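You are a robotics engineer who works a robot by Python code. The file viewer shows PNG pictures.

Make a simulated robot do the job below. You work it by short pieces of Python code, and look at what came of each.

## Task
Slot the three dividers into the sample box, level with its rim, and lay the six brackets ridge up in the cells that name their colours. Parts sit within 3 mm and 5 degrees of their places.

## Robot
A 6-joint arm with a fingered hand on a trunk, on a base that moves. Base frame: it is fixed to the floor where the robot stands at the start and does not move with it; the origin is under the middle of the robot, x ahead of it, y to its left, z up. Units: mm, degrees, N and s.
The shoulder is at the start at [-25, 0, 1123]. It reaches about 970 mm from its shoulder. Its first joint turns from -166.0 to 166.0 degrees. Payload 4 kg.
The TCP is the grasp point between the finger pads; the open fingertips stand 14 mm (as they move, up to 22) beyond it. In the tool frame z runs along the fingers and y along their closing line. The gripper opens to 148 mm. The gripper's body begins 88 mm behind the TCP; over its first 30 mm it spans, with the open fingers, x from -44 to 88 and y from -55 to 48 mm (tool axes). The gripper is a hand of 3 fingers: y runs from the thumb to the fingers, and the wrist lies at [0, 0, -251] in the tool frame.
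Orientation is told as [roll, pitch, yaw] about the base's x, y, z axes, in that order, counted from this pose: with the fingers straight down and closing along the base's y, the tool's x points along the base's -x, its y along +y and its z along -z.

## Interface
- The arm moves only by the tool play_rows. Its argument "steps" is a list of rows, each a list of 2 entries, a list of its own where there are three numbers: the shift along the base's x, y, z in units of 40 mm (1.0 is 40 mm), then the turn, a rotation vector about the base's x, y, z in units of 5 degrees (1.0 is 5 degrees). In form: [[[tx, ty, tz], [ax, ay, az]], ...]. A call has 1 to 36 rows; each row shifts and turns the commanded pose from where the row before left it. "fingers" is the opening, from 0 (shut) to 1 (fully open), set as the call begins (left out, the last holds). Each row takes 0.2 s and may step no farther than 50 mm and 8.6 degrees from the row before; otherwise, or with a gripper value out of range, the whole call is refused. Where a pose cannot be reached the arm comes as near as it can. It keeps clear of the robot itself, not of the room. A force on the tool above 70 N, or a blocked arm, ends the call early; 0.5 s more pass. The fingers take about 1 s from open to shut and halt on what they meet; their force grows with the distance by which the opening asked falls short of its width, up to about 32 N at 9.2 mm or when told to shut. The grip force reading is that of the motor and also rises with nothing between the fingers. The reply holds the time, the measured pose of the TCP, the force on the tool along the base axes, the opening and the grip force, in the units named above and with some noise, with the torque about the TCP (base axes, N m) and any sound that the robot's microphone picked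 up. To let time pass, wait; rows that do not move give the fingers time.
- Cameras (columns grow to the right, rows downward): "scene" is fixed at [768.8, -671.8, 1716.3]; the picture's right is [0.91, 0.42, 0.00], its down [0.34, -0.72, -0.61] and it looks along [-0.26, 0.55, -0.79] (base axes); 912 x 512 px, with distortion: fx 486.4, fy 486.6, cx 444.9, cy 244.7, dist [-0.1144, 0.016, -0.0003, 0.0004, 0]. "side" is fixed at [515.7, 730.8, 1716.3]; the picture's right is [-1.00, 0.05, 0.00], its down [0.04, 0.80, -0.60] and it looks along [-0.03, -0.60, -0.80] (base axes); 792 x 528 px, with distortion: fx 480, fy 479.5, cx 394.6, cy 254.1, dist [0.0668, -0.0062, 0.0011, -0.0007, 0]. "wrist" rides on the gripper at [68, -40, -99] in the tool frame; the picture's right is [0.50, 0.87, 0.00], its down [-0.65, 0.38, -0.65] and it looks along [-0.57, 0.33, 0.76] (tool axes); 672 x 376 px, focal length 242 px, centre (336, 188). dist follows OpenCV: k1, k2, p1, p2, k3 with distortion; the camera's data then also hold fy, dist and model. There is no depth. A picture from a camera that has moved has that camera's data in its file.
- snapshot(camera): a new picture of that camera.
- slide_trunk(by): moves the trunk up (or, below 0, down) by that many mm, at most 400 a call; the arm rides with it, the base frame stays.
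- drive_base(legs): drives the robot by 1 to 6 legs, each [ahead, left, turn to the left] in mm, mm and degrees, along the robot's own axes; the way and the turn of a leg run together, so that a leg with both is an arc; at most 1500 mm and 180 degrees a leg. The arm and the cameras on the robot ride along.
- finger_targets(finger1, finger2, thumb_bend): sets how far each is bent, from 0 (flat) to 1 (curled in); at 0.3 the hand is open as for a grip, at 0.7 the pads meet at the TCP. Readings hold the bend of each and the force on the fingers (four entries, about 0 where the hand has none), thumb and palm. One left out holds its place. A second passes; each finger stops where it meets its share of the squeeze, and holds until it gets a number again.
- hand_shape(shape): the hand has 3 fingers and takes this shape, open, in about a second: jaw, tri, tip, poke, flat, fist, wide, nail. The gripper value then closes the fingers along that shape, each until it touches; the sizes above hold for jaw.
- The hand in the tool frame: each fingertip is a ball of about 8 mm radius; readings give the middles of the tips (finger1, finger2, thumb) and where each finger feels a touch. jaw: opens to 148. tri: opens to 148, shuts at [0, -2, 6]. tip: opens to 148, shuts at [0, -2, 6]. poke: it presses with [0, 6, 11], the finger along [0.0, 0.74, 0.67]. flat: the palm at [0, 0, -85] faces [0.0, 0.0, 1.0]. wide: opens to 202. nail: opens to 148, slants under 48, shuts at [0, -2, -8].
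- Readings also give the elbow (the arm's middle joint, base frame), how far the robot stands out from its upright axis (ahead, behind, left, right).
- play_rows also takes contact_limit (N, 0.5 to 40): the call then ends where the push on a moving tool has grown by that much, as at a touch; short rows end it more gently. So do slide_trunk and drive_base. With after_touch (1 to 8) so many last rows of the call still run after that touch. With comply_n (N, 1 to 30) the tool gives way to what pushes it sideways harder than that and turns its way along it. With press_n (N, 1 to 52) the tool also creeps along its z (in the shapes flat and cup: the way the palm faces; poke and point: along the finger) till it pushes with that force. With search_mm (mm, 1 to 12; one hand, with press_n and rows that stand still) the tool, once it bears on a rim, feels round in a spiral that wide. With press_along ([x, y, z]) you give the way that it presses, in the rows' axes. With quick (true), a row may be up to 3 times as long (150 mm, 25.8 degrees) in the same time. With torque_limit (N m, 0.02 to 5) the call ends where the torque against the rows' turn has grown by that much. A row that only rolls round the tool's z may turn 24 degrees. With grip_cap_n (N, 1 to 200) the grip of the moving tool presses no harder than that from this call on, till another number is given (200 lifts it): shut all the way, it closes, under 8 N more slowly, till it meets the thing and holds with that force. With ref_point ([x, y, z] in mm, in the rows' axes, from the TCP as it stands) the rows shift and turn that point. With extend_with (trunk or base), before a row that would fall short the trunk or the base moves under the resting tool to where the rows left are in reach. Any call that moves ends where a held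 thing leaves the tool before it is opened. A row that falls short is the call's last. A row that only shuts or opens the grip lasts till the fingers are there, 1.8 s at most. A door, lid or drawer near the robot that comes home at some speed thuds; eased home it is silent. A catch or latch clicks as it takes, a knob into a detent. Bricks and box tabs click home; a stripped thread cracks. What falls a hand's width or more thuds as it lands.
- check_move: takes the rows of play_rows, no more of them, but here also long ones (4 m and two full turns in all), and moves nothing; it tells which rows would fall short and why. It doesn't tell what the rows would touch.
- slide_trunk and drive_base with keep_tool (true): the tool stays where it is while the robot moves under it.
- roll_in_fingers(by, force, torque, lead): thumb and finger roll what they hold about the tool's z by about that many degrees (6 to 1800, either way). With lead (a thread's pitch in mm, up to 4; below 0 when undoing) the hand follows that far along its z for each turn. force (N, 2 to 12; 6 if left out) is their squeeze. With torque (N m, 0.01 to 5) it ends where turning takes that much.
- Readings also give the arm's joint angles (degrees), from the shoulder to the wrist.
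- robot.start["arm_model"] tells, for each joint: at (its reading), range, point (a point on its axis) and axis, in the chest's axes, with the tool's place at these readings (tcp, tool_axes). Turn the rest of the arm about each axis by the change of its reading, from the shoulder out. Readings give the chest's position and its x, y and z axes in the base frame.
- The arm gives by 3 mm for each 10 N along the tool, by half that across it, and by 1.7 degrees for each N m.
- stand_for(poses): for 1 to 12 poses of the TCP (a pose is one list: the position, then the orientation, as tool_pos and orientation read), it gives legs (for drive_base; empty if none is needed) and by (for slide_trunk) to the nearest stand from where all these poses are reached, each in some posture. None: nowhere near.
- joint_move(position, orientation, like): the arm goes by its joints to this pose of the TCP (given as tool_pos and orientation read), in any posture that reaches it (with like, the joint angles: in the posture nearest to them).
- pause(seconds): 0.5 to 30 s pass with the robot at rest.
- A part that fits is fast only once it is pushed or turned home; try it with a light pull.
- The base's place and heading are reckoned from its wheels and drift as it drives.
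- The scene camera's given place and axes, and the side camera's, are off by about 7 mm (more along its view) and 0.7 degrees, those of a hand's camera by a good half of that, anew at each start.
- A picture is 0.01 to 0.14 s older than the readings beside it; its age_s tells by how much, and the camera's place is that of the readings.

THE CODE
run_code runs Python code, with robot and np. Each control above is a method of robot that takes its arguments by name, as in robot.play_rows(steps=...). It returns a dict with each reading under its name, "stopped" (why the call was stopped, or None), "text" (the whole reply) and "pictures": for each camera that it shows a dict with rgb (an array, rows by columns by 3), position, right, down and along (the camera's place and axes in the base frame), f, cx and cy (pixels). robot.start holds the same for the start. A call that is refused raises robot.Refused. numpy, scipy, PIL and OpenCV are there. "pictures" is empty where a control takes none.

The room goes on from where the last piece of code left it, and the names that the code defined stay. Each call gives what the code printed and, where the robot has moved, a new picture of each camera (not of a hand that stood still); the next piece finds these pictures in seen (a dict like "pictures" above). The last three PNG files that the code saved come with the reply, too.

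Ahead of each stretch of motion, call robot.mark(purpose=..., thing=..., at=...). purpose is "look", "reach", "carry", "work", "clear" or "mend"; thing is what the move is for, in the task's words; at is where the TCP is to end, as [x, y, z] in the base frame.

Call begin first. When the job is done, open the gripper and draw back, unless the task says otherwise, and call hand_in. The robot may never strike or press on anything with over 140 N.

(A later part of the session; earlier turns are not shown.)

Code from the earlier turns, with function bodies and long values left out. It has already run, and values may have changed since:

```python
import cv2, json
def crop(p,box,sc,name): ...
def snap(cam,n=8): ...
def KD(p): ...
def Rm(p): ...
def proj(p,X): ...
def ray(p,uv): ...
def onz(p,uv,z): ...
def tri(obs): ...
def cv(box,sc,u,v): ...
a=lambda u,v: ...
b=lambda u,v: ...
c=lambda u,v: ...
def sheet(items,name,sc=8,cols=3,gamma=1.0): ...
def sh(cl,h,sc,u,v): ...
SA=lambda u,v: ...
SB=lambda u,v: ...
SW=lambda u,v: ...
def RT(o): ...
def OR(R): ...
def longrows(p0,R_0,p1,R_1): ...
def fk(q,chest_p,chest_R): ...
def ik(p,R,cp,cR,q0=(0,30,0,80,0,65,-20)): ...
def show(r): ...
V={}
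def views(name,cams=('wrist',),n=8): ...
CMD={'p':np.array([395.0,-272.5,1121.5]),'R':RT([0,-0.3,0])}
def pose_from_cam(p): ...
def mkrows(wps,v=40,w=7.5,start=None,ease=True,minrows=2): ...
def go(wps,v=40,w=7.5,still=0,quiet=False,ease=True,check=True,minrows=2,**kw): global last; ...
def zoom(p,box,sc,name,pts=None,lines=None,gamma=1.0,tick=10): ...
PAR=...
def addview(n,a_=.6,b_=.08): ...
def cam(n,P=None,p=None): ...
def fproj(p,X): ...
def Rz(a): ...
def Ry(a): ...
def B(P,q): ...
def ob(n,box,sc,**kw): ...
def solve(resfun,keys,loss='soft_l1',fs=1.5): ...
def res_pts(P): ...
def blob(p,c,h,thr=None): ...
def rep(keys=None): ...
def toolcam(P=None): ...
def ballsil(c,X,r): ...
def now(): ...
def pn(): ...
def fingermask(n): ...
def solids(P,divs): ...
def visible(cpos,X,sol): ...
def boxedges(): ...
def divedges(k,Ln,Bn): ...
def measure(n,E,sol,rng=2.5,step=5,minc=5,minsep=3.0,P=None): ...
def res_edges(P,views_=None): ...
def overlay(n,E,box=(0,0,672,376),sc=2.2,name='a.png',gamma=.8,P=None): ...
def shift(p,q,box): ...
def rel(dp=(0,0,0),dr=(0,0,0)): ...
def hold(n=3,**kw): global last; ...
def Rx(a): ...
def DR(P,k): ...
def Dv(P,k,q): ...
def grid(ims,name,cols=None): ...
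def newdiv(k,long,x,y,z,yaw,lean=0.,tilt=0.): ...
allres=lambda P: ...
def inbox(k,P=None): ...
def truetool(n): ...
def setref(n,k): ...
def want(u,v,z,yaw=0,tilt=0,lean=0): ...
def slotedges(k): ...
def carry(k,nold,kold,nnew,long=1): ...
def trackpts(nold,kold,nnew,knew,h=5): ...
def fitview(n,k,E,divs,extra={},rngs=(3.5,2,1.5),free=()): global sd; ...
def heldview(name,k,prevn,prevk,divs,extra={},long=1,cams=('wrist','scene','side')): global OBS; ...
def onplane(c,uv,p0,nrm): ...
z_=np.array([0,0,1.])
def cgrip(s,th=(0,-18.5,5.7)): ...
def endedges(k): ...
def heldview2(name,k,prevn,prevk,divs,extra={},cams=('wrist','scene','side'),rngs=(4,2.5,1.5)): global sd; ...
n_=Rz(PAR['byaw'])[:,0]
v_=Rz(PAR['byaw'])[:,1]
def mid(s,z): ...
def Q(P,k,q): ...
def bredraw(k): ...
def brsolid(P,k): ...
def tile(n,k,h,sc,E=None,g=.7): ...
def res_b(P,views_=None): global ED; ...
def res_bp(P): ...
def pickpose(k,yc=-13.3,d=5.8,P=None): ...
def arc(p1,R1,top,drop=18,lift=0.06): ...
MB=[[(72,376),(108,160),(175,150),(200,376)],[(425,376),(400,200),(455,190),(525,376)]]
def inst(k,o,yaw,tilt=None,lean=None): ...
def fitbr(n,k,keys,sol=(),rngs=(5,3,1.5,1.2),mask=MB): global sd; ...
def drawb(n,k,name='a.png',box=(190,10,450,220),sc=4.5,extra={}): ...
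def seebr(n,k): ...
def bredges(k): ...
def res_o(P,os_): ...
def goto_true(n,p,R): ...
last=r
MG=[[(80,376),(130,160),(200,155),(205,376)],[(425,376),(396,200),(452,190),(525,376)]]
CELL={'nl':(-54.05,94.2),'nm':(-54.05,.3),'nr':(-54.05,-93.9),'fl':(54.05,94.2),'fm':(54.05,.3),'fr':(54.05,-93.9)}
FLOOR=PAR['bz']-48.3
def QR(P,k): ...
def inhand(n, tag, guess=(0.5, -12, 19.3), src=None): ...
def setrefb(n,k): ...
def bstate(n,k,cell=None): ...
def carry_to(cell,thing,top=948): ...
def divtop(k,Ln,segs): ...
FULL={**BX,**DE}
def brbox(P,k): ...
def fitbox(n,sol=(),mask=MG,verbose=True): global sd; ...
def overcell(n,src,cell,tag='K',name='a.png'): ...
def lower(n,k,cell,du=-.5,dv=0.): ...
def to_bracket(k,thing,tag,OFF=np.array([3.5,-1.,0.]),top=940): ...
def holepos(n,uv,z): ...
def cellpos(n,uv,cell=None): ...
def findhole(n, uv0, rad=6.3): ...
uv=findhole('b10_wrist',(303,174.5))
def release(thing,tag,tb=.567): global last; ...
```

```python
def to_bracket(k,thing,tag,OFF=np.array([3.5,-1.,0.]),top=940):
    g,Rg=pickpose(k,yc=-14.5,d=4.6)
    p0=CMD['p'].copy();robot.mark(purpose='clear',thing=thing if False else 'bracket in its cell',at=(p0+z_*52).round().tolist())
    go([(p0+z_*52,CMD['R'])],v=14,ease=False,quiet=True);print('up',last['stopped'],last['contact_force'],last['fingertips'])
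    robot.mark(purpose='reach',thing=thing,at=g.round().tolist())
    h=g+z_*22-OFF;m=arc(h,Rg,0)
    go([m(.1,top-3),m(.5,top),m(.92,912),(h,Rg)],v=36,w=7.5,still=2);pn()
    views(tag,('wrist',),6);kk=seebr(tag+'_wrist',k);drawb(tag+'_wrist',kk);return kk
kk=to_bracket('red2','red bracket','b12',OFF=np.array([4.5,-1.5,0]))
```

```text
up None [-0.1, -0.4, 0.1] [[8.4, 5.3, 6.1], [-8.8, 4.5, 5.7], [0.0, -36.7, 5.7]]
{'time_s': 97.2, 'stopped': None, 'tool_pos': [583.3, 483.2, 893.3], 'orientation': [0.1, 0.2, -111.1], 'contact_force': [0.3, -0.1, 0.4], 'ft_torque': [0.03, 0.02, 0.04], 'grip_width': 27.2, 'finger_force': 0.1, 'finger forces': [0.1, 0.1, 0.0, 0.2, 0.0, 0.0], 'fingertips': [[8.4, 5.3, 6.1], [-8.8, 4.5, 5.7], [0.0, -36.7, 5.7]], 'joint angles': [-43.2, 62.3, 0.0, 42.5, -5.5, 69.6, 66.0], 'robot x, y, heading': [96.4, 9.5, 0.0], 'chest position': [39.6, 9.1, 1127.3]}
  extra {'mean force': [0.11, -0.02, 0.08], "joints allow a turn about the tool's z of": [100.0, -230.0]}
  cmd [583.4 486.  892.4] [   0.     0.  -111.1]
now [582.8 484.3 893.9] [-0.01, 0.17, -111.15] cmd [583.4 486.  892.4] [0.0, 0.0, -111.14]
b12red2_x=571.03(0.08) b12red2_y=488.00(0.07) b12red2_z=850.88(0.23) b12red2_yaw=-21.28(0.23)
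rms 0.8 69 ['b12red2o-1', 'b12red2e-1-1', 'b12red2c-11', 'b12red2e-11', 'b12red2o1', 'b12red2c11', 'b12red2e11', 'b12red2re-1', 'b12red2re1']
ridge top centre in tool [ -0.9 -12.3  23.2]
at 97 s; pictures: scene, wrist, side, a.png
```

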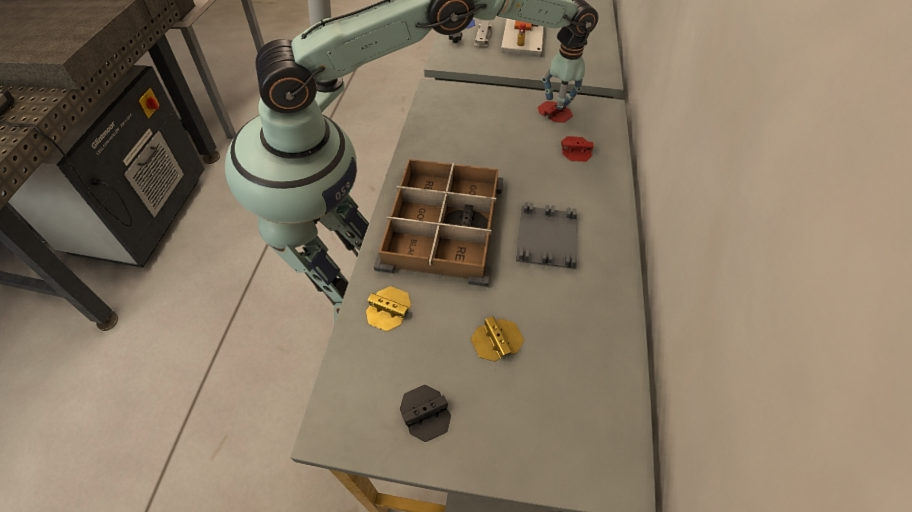

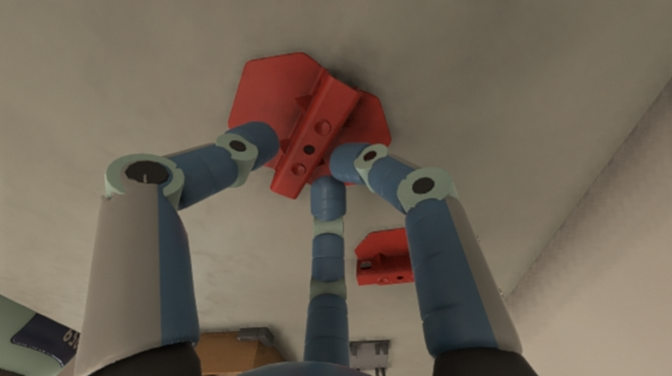

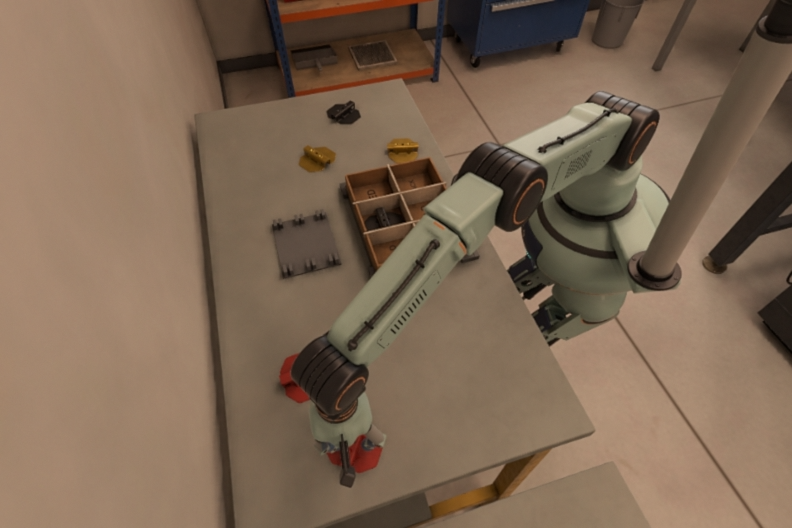

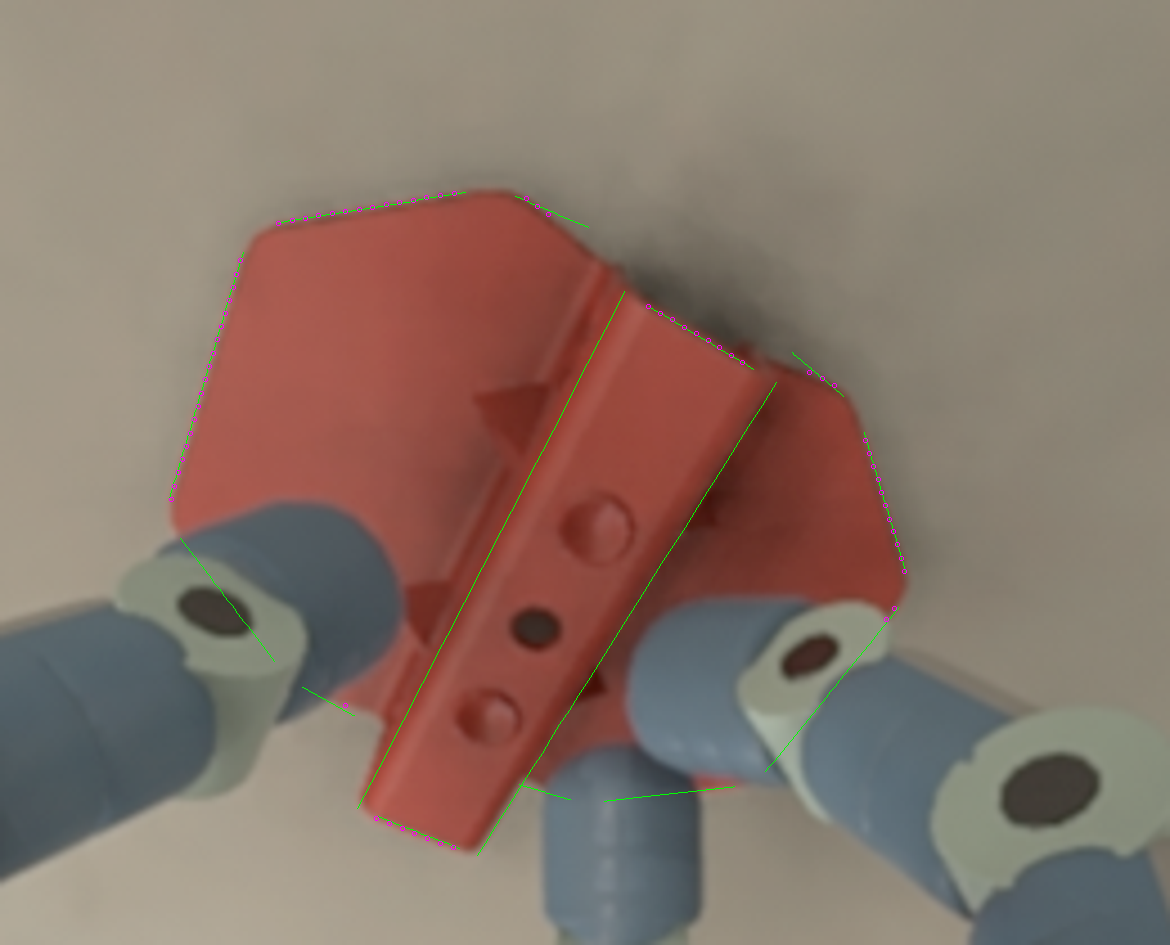

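```python
def grab(n,kk,tag,yc=-14.,d=4.6):
    g,Rg=pickpose(kk,yc=yc,d=d);t=goto_true(n,g,Rg);print('step',t[0]-CMD['p'])
    go([(t[0]+z_*14,t[1]),t],v=7,w=2,ease=False,contact_limit=5);pn()
    if last['stopped']: return None
    hold(2,fingers=0,grip_cap_n=18);pn()
    views(tag,('wrist',),6);n2=tag+'_wrist';k=inhand(n2,'K',guess=(0,-12,19));PAR[k+'_tilt']=PAR[k+'_lean']=0.
    fitbr(n2,k,['_x','_y','_z','_yaw'],mask=MG);bstate(n2,k);drawb(n2,k,'b.png',box=(190,10,450,250),sc=3);setrefb(n2,k)
    tips=np.array(last['fingertips'])
    ok=16<last['grip_width']<24 and max(tips[0,1],tips[1,1])<6.5 and last['finger_force']>12
    return (n2,k) if ok else None
src=grab('b12_wrist',kk,'b13')
if src:
    carry_to('nl','red bracket',top=950);views('b14',('wrist',),6);kc=overcell('b14_wrist',src,'nl')
```

```text
step [  1.3  -1.4 -22.3]
{'time_s': 98.5, 'stopped': None, 'tool_pos': [583.9, 485.1, 869.6], 'orientation': [0.0, 0.2, -111.1], 'contact_force': [-0.1, 0.2, 0.3], 'ft_torque': [0.01, 0.0, -0.01], 'grip_width': 27.2, 'finger_force': 0.0, 'finger forces': [0.0, 0.0, 0.0, 0.0, 0.0, 0.0], 'fingertips': [[8.4, 5.3, 6.1], [-8.8, 4.5, 5.7], [0.0, -36.7, 5.7]], 'joint angles': [-42.9, 64.4, 0.0, 42.0, -5.5, 67.9, 65.9], 'robot x, y, heading': [96.4, 9.5, 0.0], 'chest position': [39.7, 9.5, 1127.2]}
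  extra {"joints allow a turn about the tool's z of": [100.0, -230.0]}
  cmd [584.6 484.7 870.1] [   0.     0.  -111.3]
now [585.6 487.  870. ] [-0.05, 0.22, -111.11] cmd [584.6 484.7 870.1] [0.0, 0.0, -111.27]
{'time_s': 99.4, 'stopped': None, 'tool_pos': [583.7, 485.4, 871.4], 'orientation': [0.1, 0.2, -111.1], 'contact_force': [0.2, -0.3, 0.3], 'ft_torque': [0.01, 0.02, 0.01], 'grip_width': 18.2, 'finger_force': 16.4, 'finger forces': [0.1, 0.0, 0.1, 0.0, 1.2, 0.1], 'fingertips': [[5.9, 3.7, 7.3], [-7.0, 4.4, 7.0], [-0.1, -30.1, 6.5]], 'joint angles': [-42.9, 64.3, 0.0, 42.1, -5.5, 67.8, 65.9], 'robot x, y, heading': [96.4, 9.5, 0.0], 'chest position': [39.5, 9.3, 1127.2]}
  extra {'mean force': [-0.12, 0.18, 0.06], 'touch': [None, None, [-0.5, -23.2, 6.2]], "joints allow a turn about the tool's z of": [100.0, -230.0]}
now [584.3 487.  870.5] [0.01, 0.24, -111.11] cmd [584.6 484.7 870.1] [0.0, 0.0, -111.27]
b13K_x=571.20(0.07) b13K_y=490.23(0.06) b13K_z=850.05(0.15) b13K_yaw=-21.32(0.18)
rms 0.86 82 ['b13Ko-1', 'b13Ke-1-1', 'b13Kc-11', 'b13Ke-11', 'b13Ko1', 'b13Kc1-1', 'b13Ke1-1', 'b13Kc11', 'b13Ke11', 'b13Kre-1', 'b13Kre1']
  in tool [-1.8, -13.4, 20.5] turn [0.0, -0.2, 0.2]
{'time_s': 103.7, 'stopped': None, 'tool_pos': [389.3, 62.7, 930.0], 'orientation': [-0.1, 0.3, -75.2], 'contact_force': [-0.5, -0.5, -1.8], 'ft_torque': [-0.05, -0.02, -0.02], 'grip_width': 19.4, 'finger_force': 17.9, 'finger forces': [0.1, 0.0, 0.0, 0.1, 16.0, 0.0], 'fingertips': [[4.9, 1.4, 5.8], [-5.4, 1.6, 6.2], [0.0, -27.5, 4.7]], 'joint angles': [-9.4, 8.0, 0.0, 138.3, -2.4, 26.1, -3.3], 'robot x, y, heading': [96.4, 9.5, 0.0], 'chest position': [39.9, 9.4, 1127.2]}
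  extra {'mean force': [-0.09, -0.36, -1.38], 'touch': [None, None, [0.2, -23.3, 5.6]], "joints allow a turn about the tool's z of": [170.0, -170.0]}
  cmd [391.3  62.2 929.8] [  0.    0.  -75.4]
now [388.9  63.3 928.9] [-0.0, 0.12, -75.26] cmd [391.3  62.2 929.8] [0.0, 0.0, -75.4]
b14_wrist_0=1.75(0.12) b14_wrist_1=-1.03(0.10) b14_wrist_2=-0.20(0.14) b14_wrist_3=-0.01(0.03) b14_wrist_4=-0.01(0.04) b14_wrist_5=-0.06(0.03)
box rms 0.58 334
b14K_x=378.26(0.08) b14K_y=56.91(0.11) b14K_z=909.25(0.20) b14K_yaw=13.74(0.28) b14K_tilt=-1.15(0.18) b14K_lean=0.21(0.33)
rms 0.98 80 ['b14Ko-1', 'b14Kc-1-1', 'b14Kc-11', 'b14Ke-11', 'b14Ko1', 'b14Kc1-1', 'b14Kc11', 'b14Ke11', 'b14Kre-1', 'b14Kre1']
  in tool [-2.0, -13.3, 19.4] turn [0.2, -1.3, 0.9]
  from cell centre [-0.82, -2.41, 56.79] yaw -0.81 tilt -1.15 lean 0.21
at 104 s; pictures: scene, wrist, side, b.png, a.png
```

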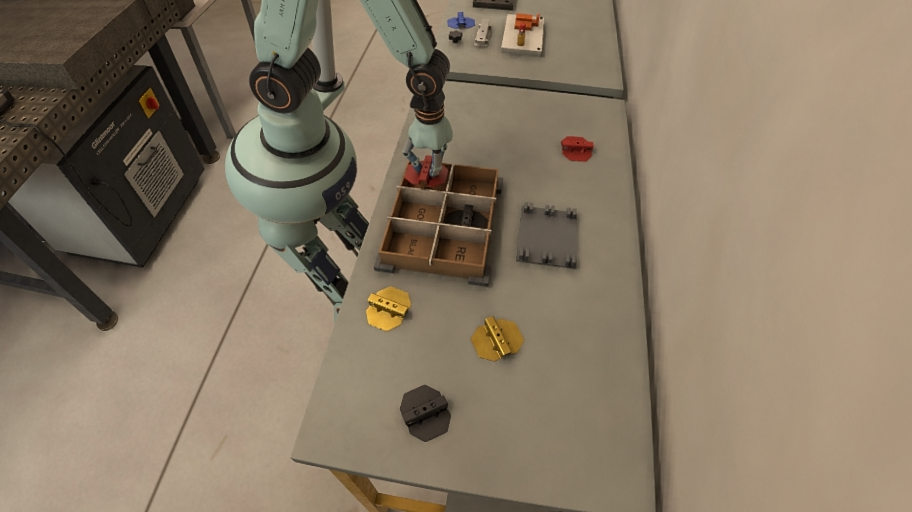

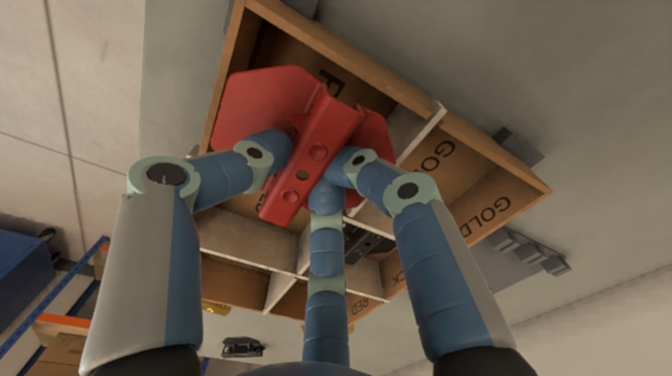

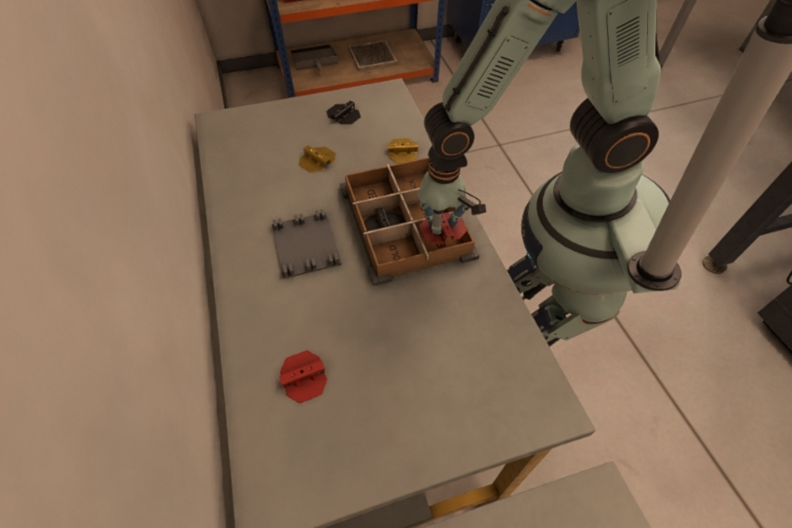

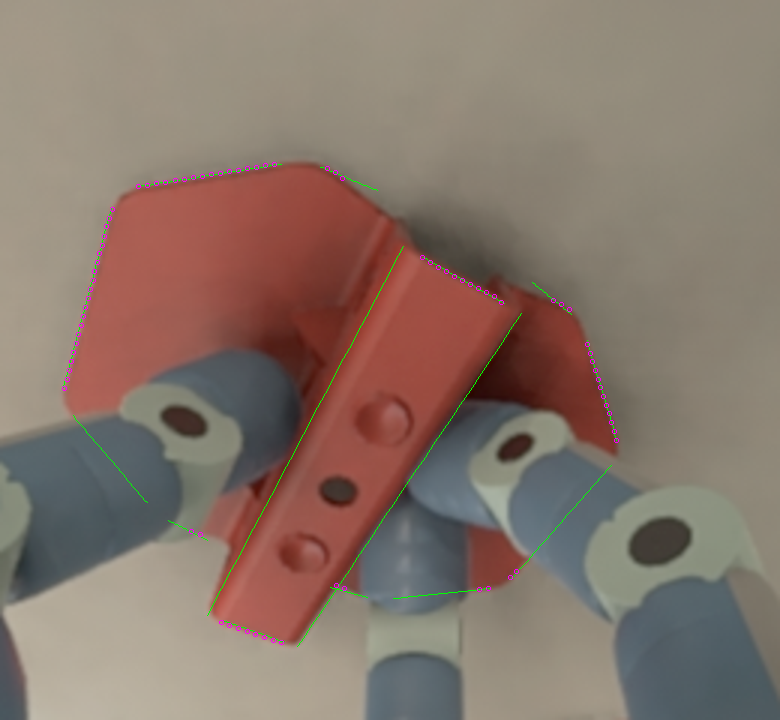

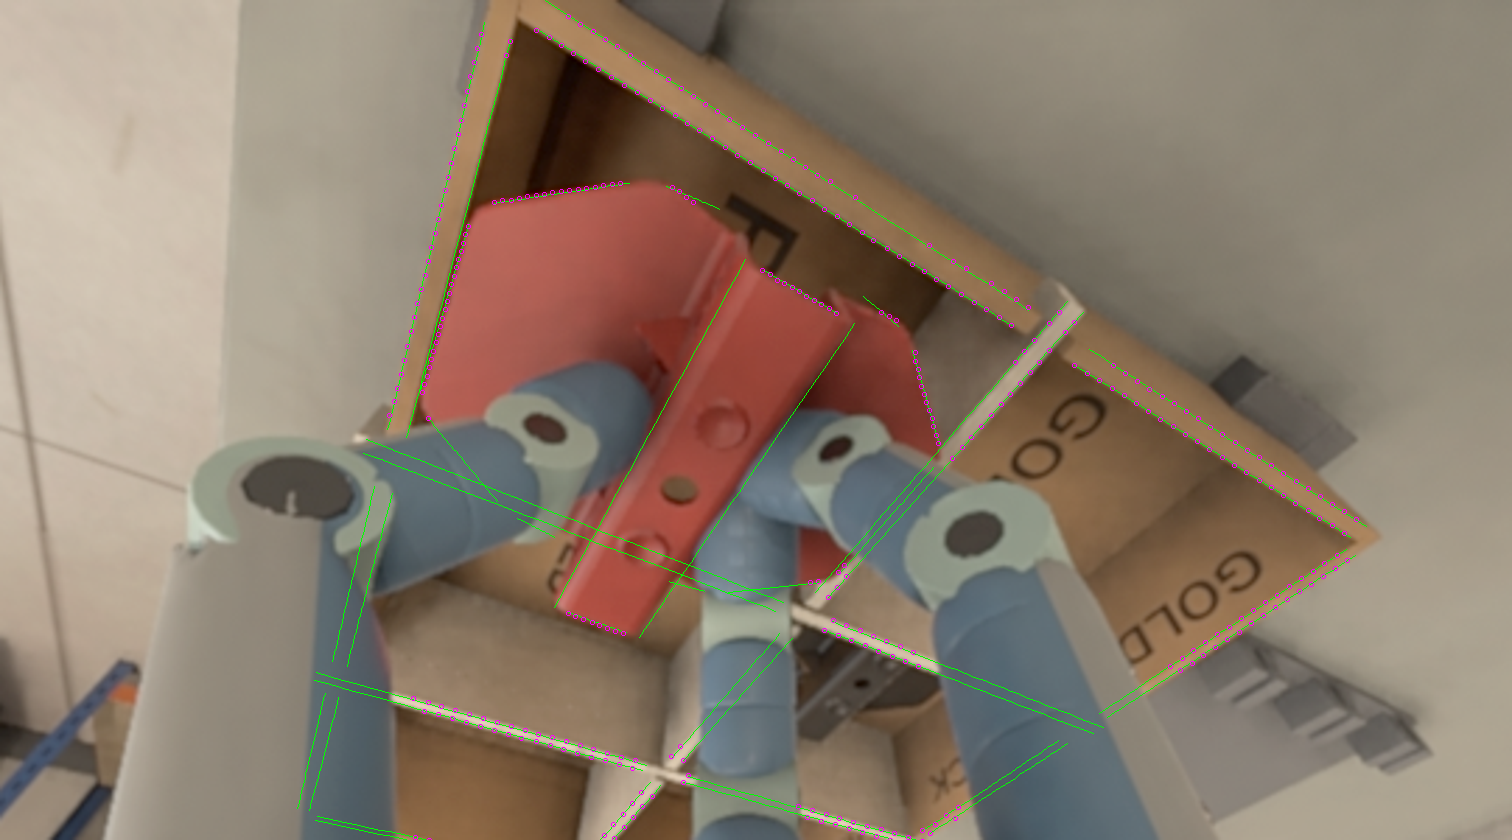

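```python
def lower(n,k,cell,du=-.5,dv=0.):
    setrefb(n,k);u,v=CELL[cell];tl,ln=PAR[k+'_tilt'],PAR[k+'_lean'];tl-=np.clip(tl,-1.5,1.5);ln-=np.clip(ln,-1.5,1.5);tl=PAR[k+'_tilt']-tl;ln=PAR[k+'_lean']-ln
    go([want(u+du,v+dv,1,0,tl,ln),want(u+du,v+dv,-40,0,tl,ln),want(u+du,v+dv,-51,0,tl,ln)],v=5,w=1,ease=False,contact_limit=3.5);pn()
def seated(tag,cell):
    views(tag,('wrist',),6);n=tag+'_wrist';fitbox(n);uv=findhole(n,(303,175));c_,e=cellpos(n,uv,cell);tp,_=truetool(n)
    print('hole',uv,c_,e,'tcp over floor',round(tp[2]-FLOOR,2));zoom(V[n],(150,30,480,270),3,'a.png',gamma=.6,pts=[uv]);return e,tp[2]-FLOOR
lower('b14_wrist',kc,'nl',du=-.5,dv=.2)
e,hz=seated('b15','nl')
if np.hypot(*e)<1.8 and hz<21.8: release('red bracket','b16',.555)
```

```text
{'time_s': 106.9, 'stopped': "stopped in row 12: the force on the tool changed by as much as was asked; the commanded pose now lies on the row's line, as far along as the tool got", 'tool_pos': [391.0, 65.0, 872.1], 'orientation': [0.0, 0.2, -74.8], 'contact_force': [0.6, 0.8, 0.1], 'ft_torque': [0.02, -0.02, 0.01], 'grip_width': 19.2, 'finger_force': 18.2, 'finger forces': [0.1, 0.0, 0.1, 0.0, 16.6, 0.0], 'fingertips': [[4.9, 1.4, 5.8], [-5.4, 1.6, 6.2], [0.0, -27.5, 4.7]], 'joint angles': [-9.8, 17.6, 0.0, 138.8, -4.1, 16.0, -1.6], 'robot x, y, heading': [96.4, 9.5, 0.0], 'chest position': [39.7, 9.4, 1127.2]}
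  extra {'touch': [None, None, [-0.4, -22.9, 4.0]], "joints allow a turn about the tool's z of": [170.0, -170.0], 'stopped in row 12': "the force on the tool changed by as much as was asked; the commanded pose now lies on the row's line, as far along as the tool got"}
  cmd [391.   65.  872.1] [ -0.    0.2 -74.8]
now [390.6  66.3 873.4] [0.03, 0.18, -74.82] cmd [391.   65.  872.1] [-0.0, 0.2, -74.8]
b15_wrist_0=1.62(0.08) b15_wrist_1=-0.23(0.06) b15_wrist_2=-0.65(0.08) b15_wrist_3=-0.14(0.02) b15_wrist_4=0.02(0.03) b15_wrist_5=-0.04(0.03)
box rms 0.6 440
hole [302.5 175. ] nl [1.94, -0.67] tcp over floor 20.41
at 107 s; pictures: scene, wrist, side, a.png
```

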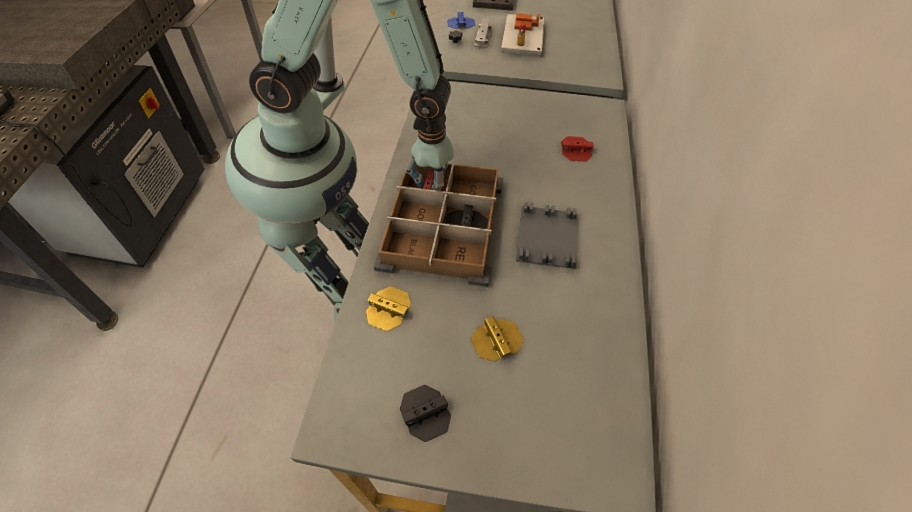

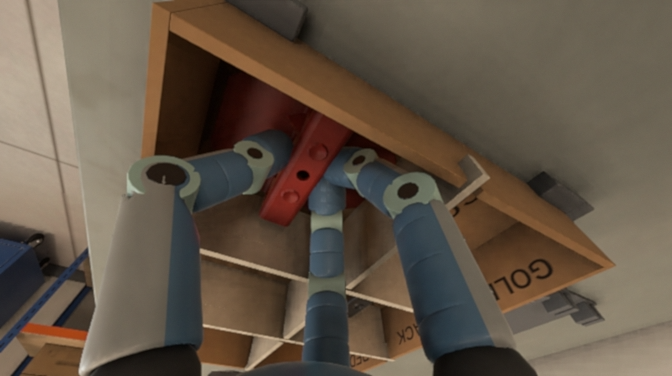

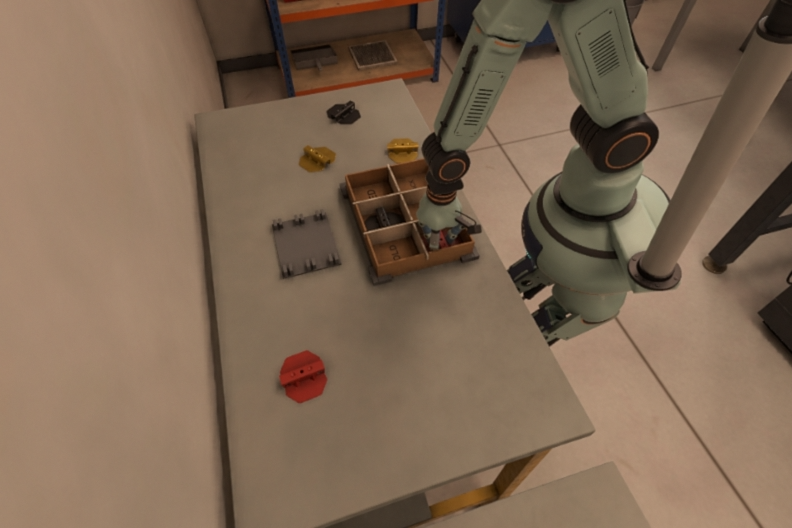

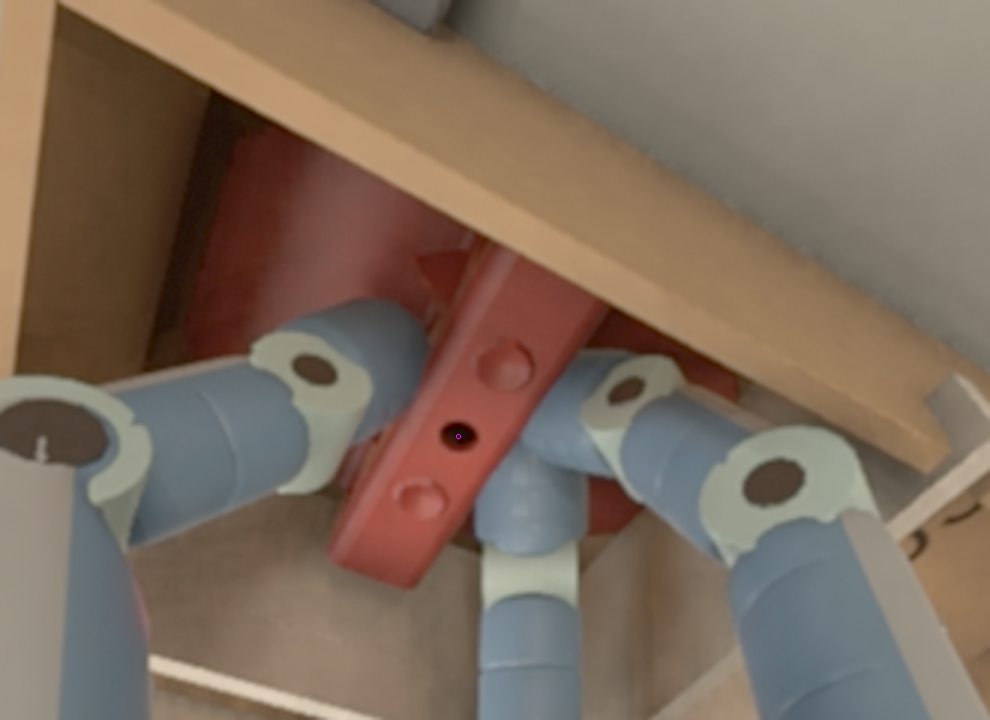

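```python
def bx(n,pts,z,o=(150,30),sc=3): return ((onz(cam(n),[cv(o,sc,*q) for q in pts],z)-B(PAR,[0,0,0]))@Rz(PAR['byaw'])).round(2).tolist()
print('wall',bx('b15_wrist',[(210,92),(147,362)],FLOOR),'flange',bx('b15_wrist',[(232,147),(188,345)],FLOOR+1.5),'ridge end',bx('b15_wrist',[(333,560),(412,588)],FLOOR+19))
print('wall',bx('b11_wrist',[(203,74),(139,340)],FLOOR),'flange',bx('b11_wrist',[(220,150),(174,325)],FLOOR+1.5),'ridge end',bx('b11_wrist',[(323,553),(404,587)],FLOOR+19))
grid([zoom(V[n],(190,45,260,160),8,None,gamma=.4) for n in('b11_wrist','b15_wrist')],'a.png')
```

```text
wall [[-106.15, 118.43, -48.3], [-105.59, 65.43, -48.3]] flange [[-101.09, 112.98, -46.8], [-99.41, 74.24, -46.8]] ridge end [[-60.34, 52.26, -29.3], [-43.43, 52.22, -29.3]]
wall [[0.51, 25.75, -48.3], [0.66, -24.0, -48.3]] flange [[5.49, 17.22, -46.8], [5.79, -16.55, -46.8]] ridge end [[44.88, -39.57, -29.3], [62.25, -41.01, -29.3]]
at 107 s; pictures: a.png
```

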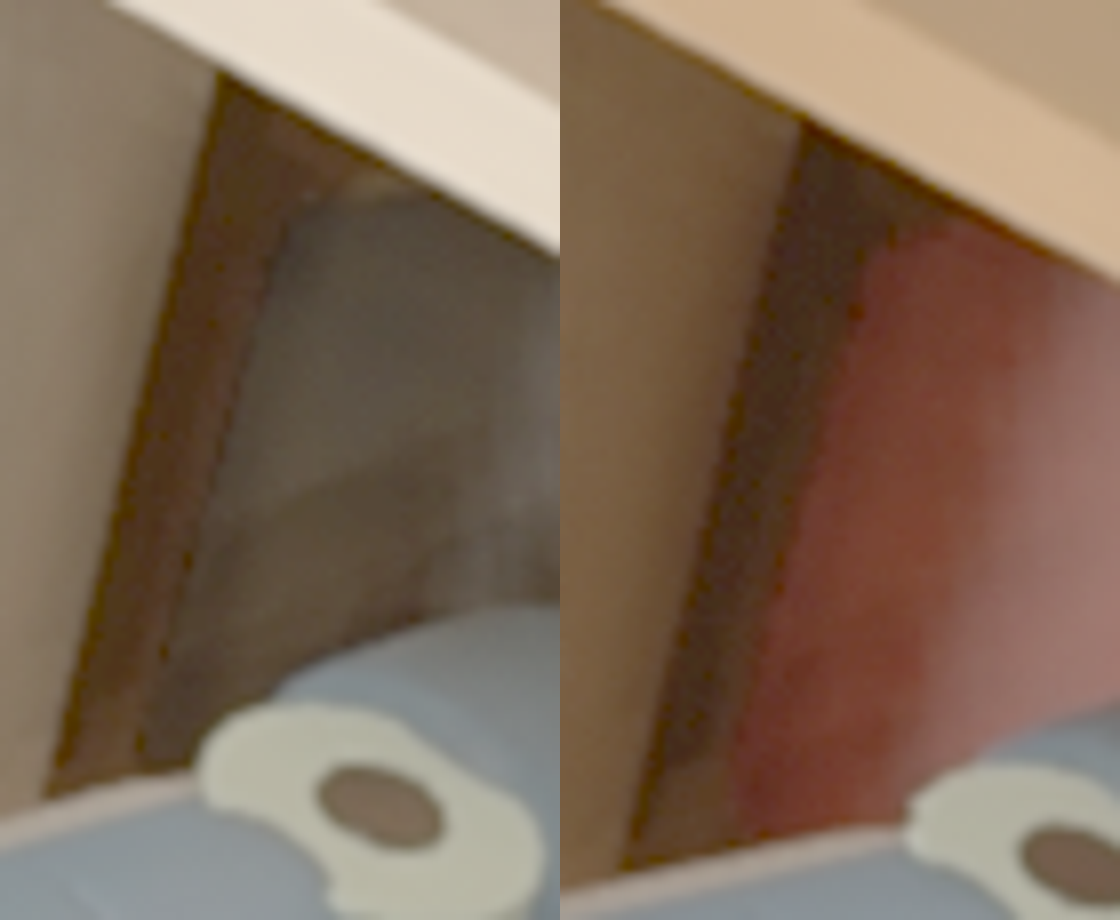

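```python
go([rel(-n_*1.8+z_*.2)],v=1.,ease=False,contact_limit=4,quiet=True)
release('red bracket','b16',.555)
uv=findhole('b16_wrist',(304,175));e=cellpos('b16_wrist',uv)[1]
if np.hypot(*e)<2.2 and max(last['finger forces'])<3: kk=to_bracket('red1','red bracket','b17',OFF=np.array([4.,-.5,0]))
```

```text
{'time_s': 108.8, 'stopped': None, 'tool_pos': [389.8, 64.2, 874.1], 'orientation': [0.0, 0.2, -74.8], 'contact_force': [-0.3, 0.8, 0.6], 'ft_torque': [0.01, 0.0, -0.01], 'grip_width': 26.3, 'finger_force': 0.0, 'finger forces': [0.1, 0.0, 0.0, 0.0, 0.0, 0.1], 'fingertips': [[9.1, 5.1, 6.0], [-8.2, 4.8, 5.8], [-0.3, -35.3, 6.2]], 'joint angles': [-9.6, 17.4, 0.0, 139.2, -4.1, 15.9, -1.8], 'robot x, y, heading': [96.4, 9.5, 0.0], 'chest position': [39.7, 9.4, 1127.2]}
  extra {'mean force': [-0.08, 0.1, -0.33]}
[0.69, 0.69, 0.55]
b16_wrist_0=1.21(0.07) b16_wrist_1=-0.75(0.06) b16_wrist_2=-0.85(0.08) b16_wrist_3=-0.03(0.02) b16_wrist_4=-0.01(0.03) b16_wrist_5=-0.11(0.03)
box rms 0.61 449
hole [300.2 173.2] ('nl', [-1.38, -1.47])
up None [-0.4, 0.5, 0.1] [[9.1, 5.1, 6.0], [-8.2, 4.8, 5.8], [-0.3, -35.3, 6.2]]
{'time_s': 113.2, 'stopped': None, 'tool_pos': [669.9, 347.3, 892.2], 'orientation': [0.1, -0.1, -160.0], 'contact_force': [-0.4, -0.9, -0.4], 'ft_torque': [0.04, -0.03, -0.03], 'grip_width': 26.2, 'finger_force': 0.0, 'finger forces': [0.1, 0.1, 0.0, 0.0, 0.1, 0.1], 'fingertips': [[9.1, 5.1, 6.0], [-8.2, 4.8, 5.8], [-0.3, -35.3, 6.2]], 'joint angles': [-29.7, 58.6, 0.0, 47.8, -4.2, 67.0, 101.1], 'robot x, y, heading': [96.4, 9.5, 0.0], 'chest position': [39.6, 9.3, 1127.2]}
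  extra {'mean force': [0.29, -0.12, -0.13], "joints allow a turn about the tool's z of": [70.0, -270.0]}
  cmd [672.2 346.9 892.4] [   0.     0.  -160.1]
now [669.2 347.5 893.6] [0.09, -0.27, -159.96] cmd [672.2 346.9 892.4] [0.0, 0.0, -160.1]
b17red1_x=667.71(0.06) b17red1_y=360.24(0.06) b17red1_z=850.92(0.19) b17red1_yaw=-70.04(0.20)
rms 0.79 77 ['b17red1o-1', 'b17red1c-1-1', 'b17red1c-11', 'b17red1e-11', 'b17red1o1', 'b17red1e1-1', 'b17red1c11', 'b17red1e11', 'b17red1re-1', 'b17red1re1']
ridge top centre in tool [  3.  -12.5  22.9]
at 113 s; pictures: scene, wrist, side, b.png, a.png
```

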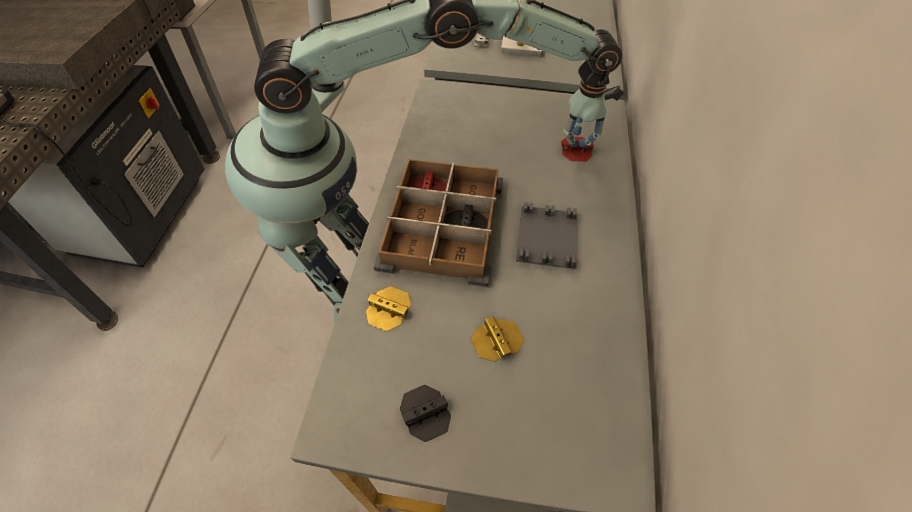

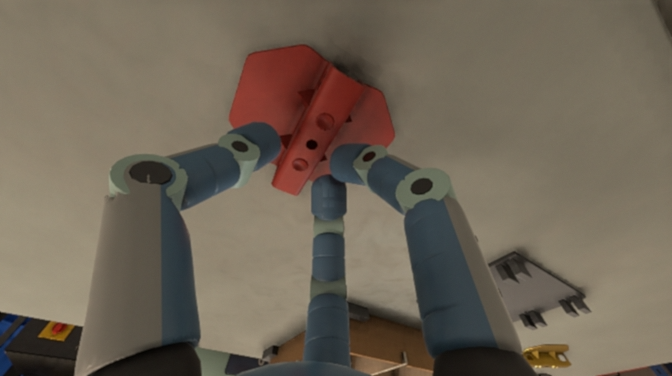

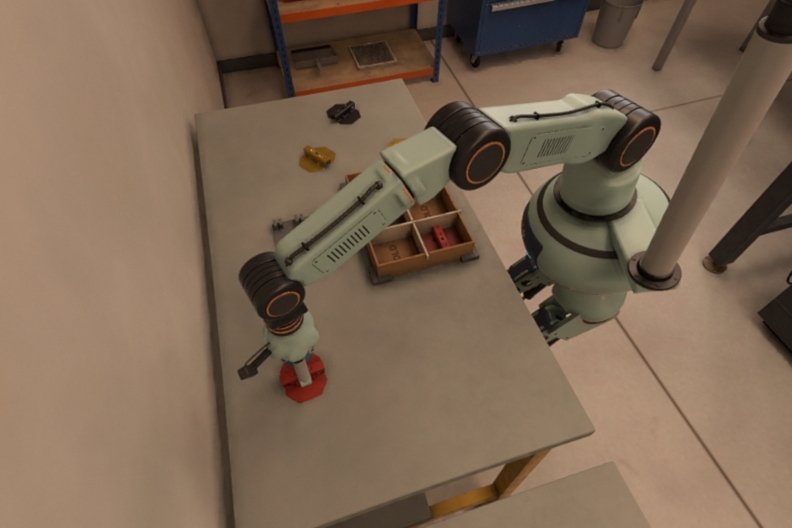

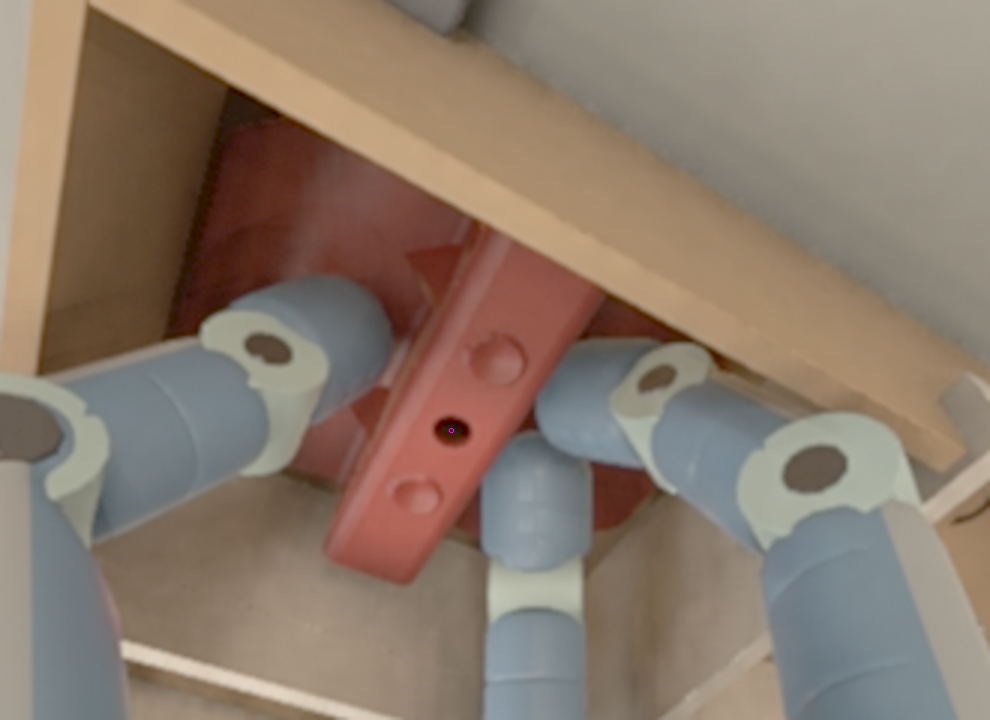

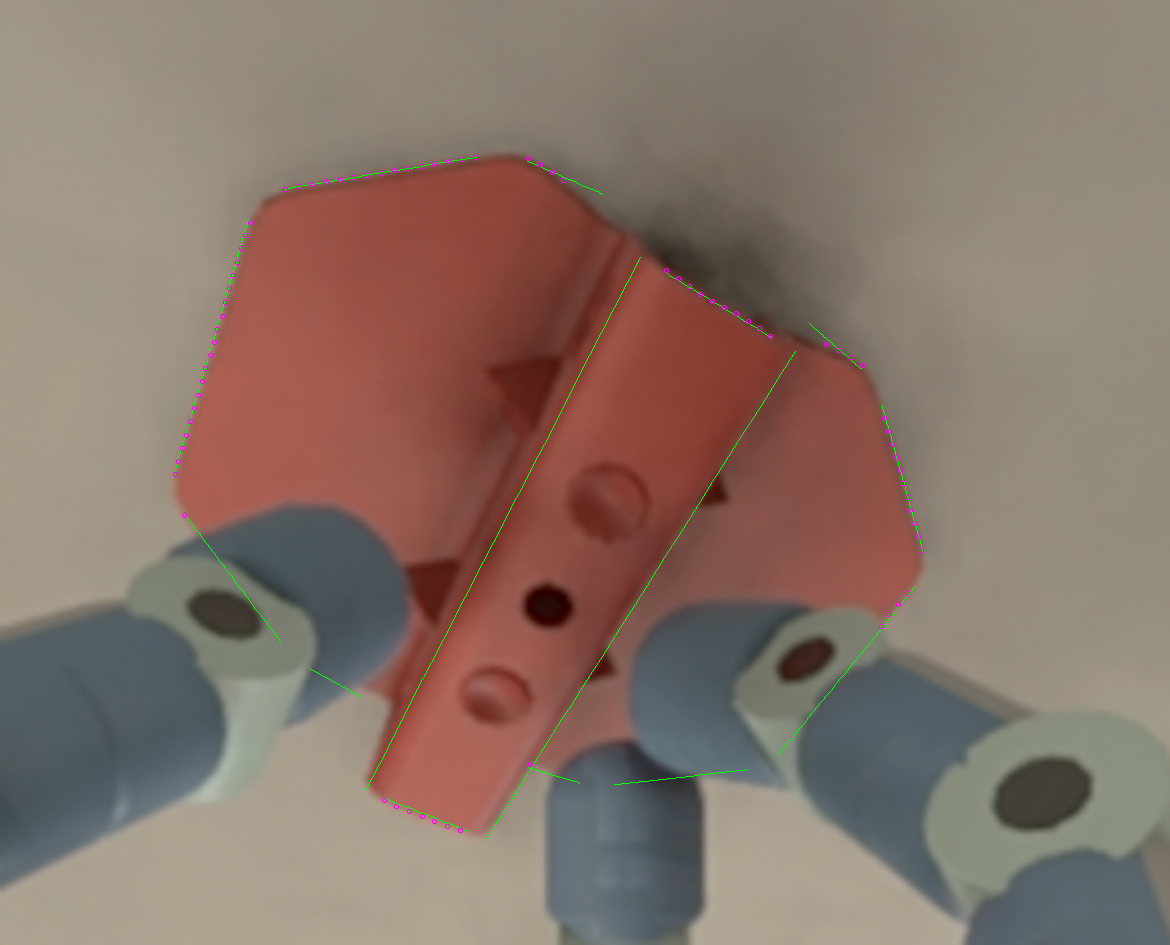

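```python
src=grab('b17_wrist',kk,'b18');print(src)
```

```text
step [  3.3  -0.4 -22. ]
{'time_s': 114.5, 'stopped': None, 'tool_pos': [673.7, 346.1, 870.7], 'orientation': [0.1, 0.0, -159.9], 'contact_force': [0.8, -0.2, 0.3], 'ft_torque': [0.0, 0.03, -0.02], 'grip_width': 26.2, 'finger_force': 0.0, 'finger forces': [0.0, 0.0, 0.1, 0.0, 0.0, 0.1], 'fingertips': [[9.1, 5.1, 6.0], [-8.2, 4.8, 5.8], [-0.3, -35.3, 6.2]], 'joint angles': [-29.4, 61.0, 0.0, 46.6, -4.2, 65.8, 100.7], 'robot x, y, heading': [96.4, 9.5, 0.0], 'chest position': [39.7, 9.4, 1127.2]}
  extra {"joints allow a turn about the tool's z of": [70.0, -270.0]}
  cmd [675.4 346.5 870.4] [   0.     0.  -160.2]
now [673.5 346.6 871.1] [0.1, -0.24, -159.8] cmd [675.4 346.5 870.4] [0.0, 0.0, -160.18]
{'time_s': 115.4, 'stopped': None, 'tool_pos': [673.7, 346.1, 871.0], 'orientation': [0.1, 0.0, -159.9], 'contact_force': [0.6, -0.1, 0.2], 'ft_torque': [-0.03, -0.01, -0.01], 'grip_width': 18.5, 'finger_force': 18.2, 'finger forces': [0.0, 0.0, 0.0, 0.0, 7.9, 0.1], 'fingertips': [[4.7, 2.0, 5.7], [-6.4, 3.1, 6.3], [-0.2, -28.6, 6.6]], 'joint angles': [-29.4, 61.0, 0.0, 46.7, -4.2, 65.8, 100.8], 'robot x, y, heading': [96.4, 9.5, 0.0], 'chest position': [39.7, 9.4, 1127.2]}
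  extra {'mean force': [0.08, 0.27, 0.17], 'touch': [None, None, [0.2, -23.9, 6.5]], "joints allow a turn about the tool's z of": [70.0, -270.0]}
now [673.6 346.8 871.3] [0.09, -0.2, -159.8] cmd [675.4 346.5 870.4] [0.0, 0.0, -160.18]
b18K_x=668.71(0.07) b18K_y=359.42(0.06) b18K_z=850.61(0.14) b18K_yaw=-70.23(0.18)
rms 0.77 82 ['b18Ko-1', 'b18Kc-1-1', 'b18Kc-11', 'b18Ke-11', 'b18Ko1', 'b18Kc1-1', 'b18Ke1-1', 'b18Kc11', 'b18Ke11', 'b18Kre-1', 'b18Kre1']
  in tool [-0.2, -13.6, 20.7] turn [0.1, 0.2, 0.4]
('b18_wrist', 'b18K')
at 115 s; pictures: scene, wrist, side, b.png
```

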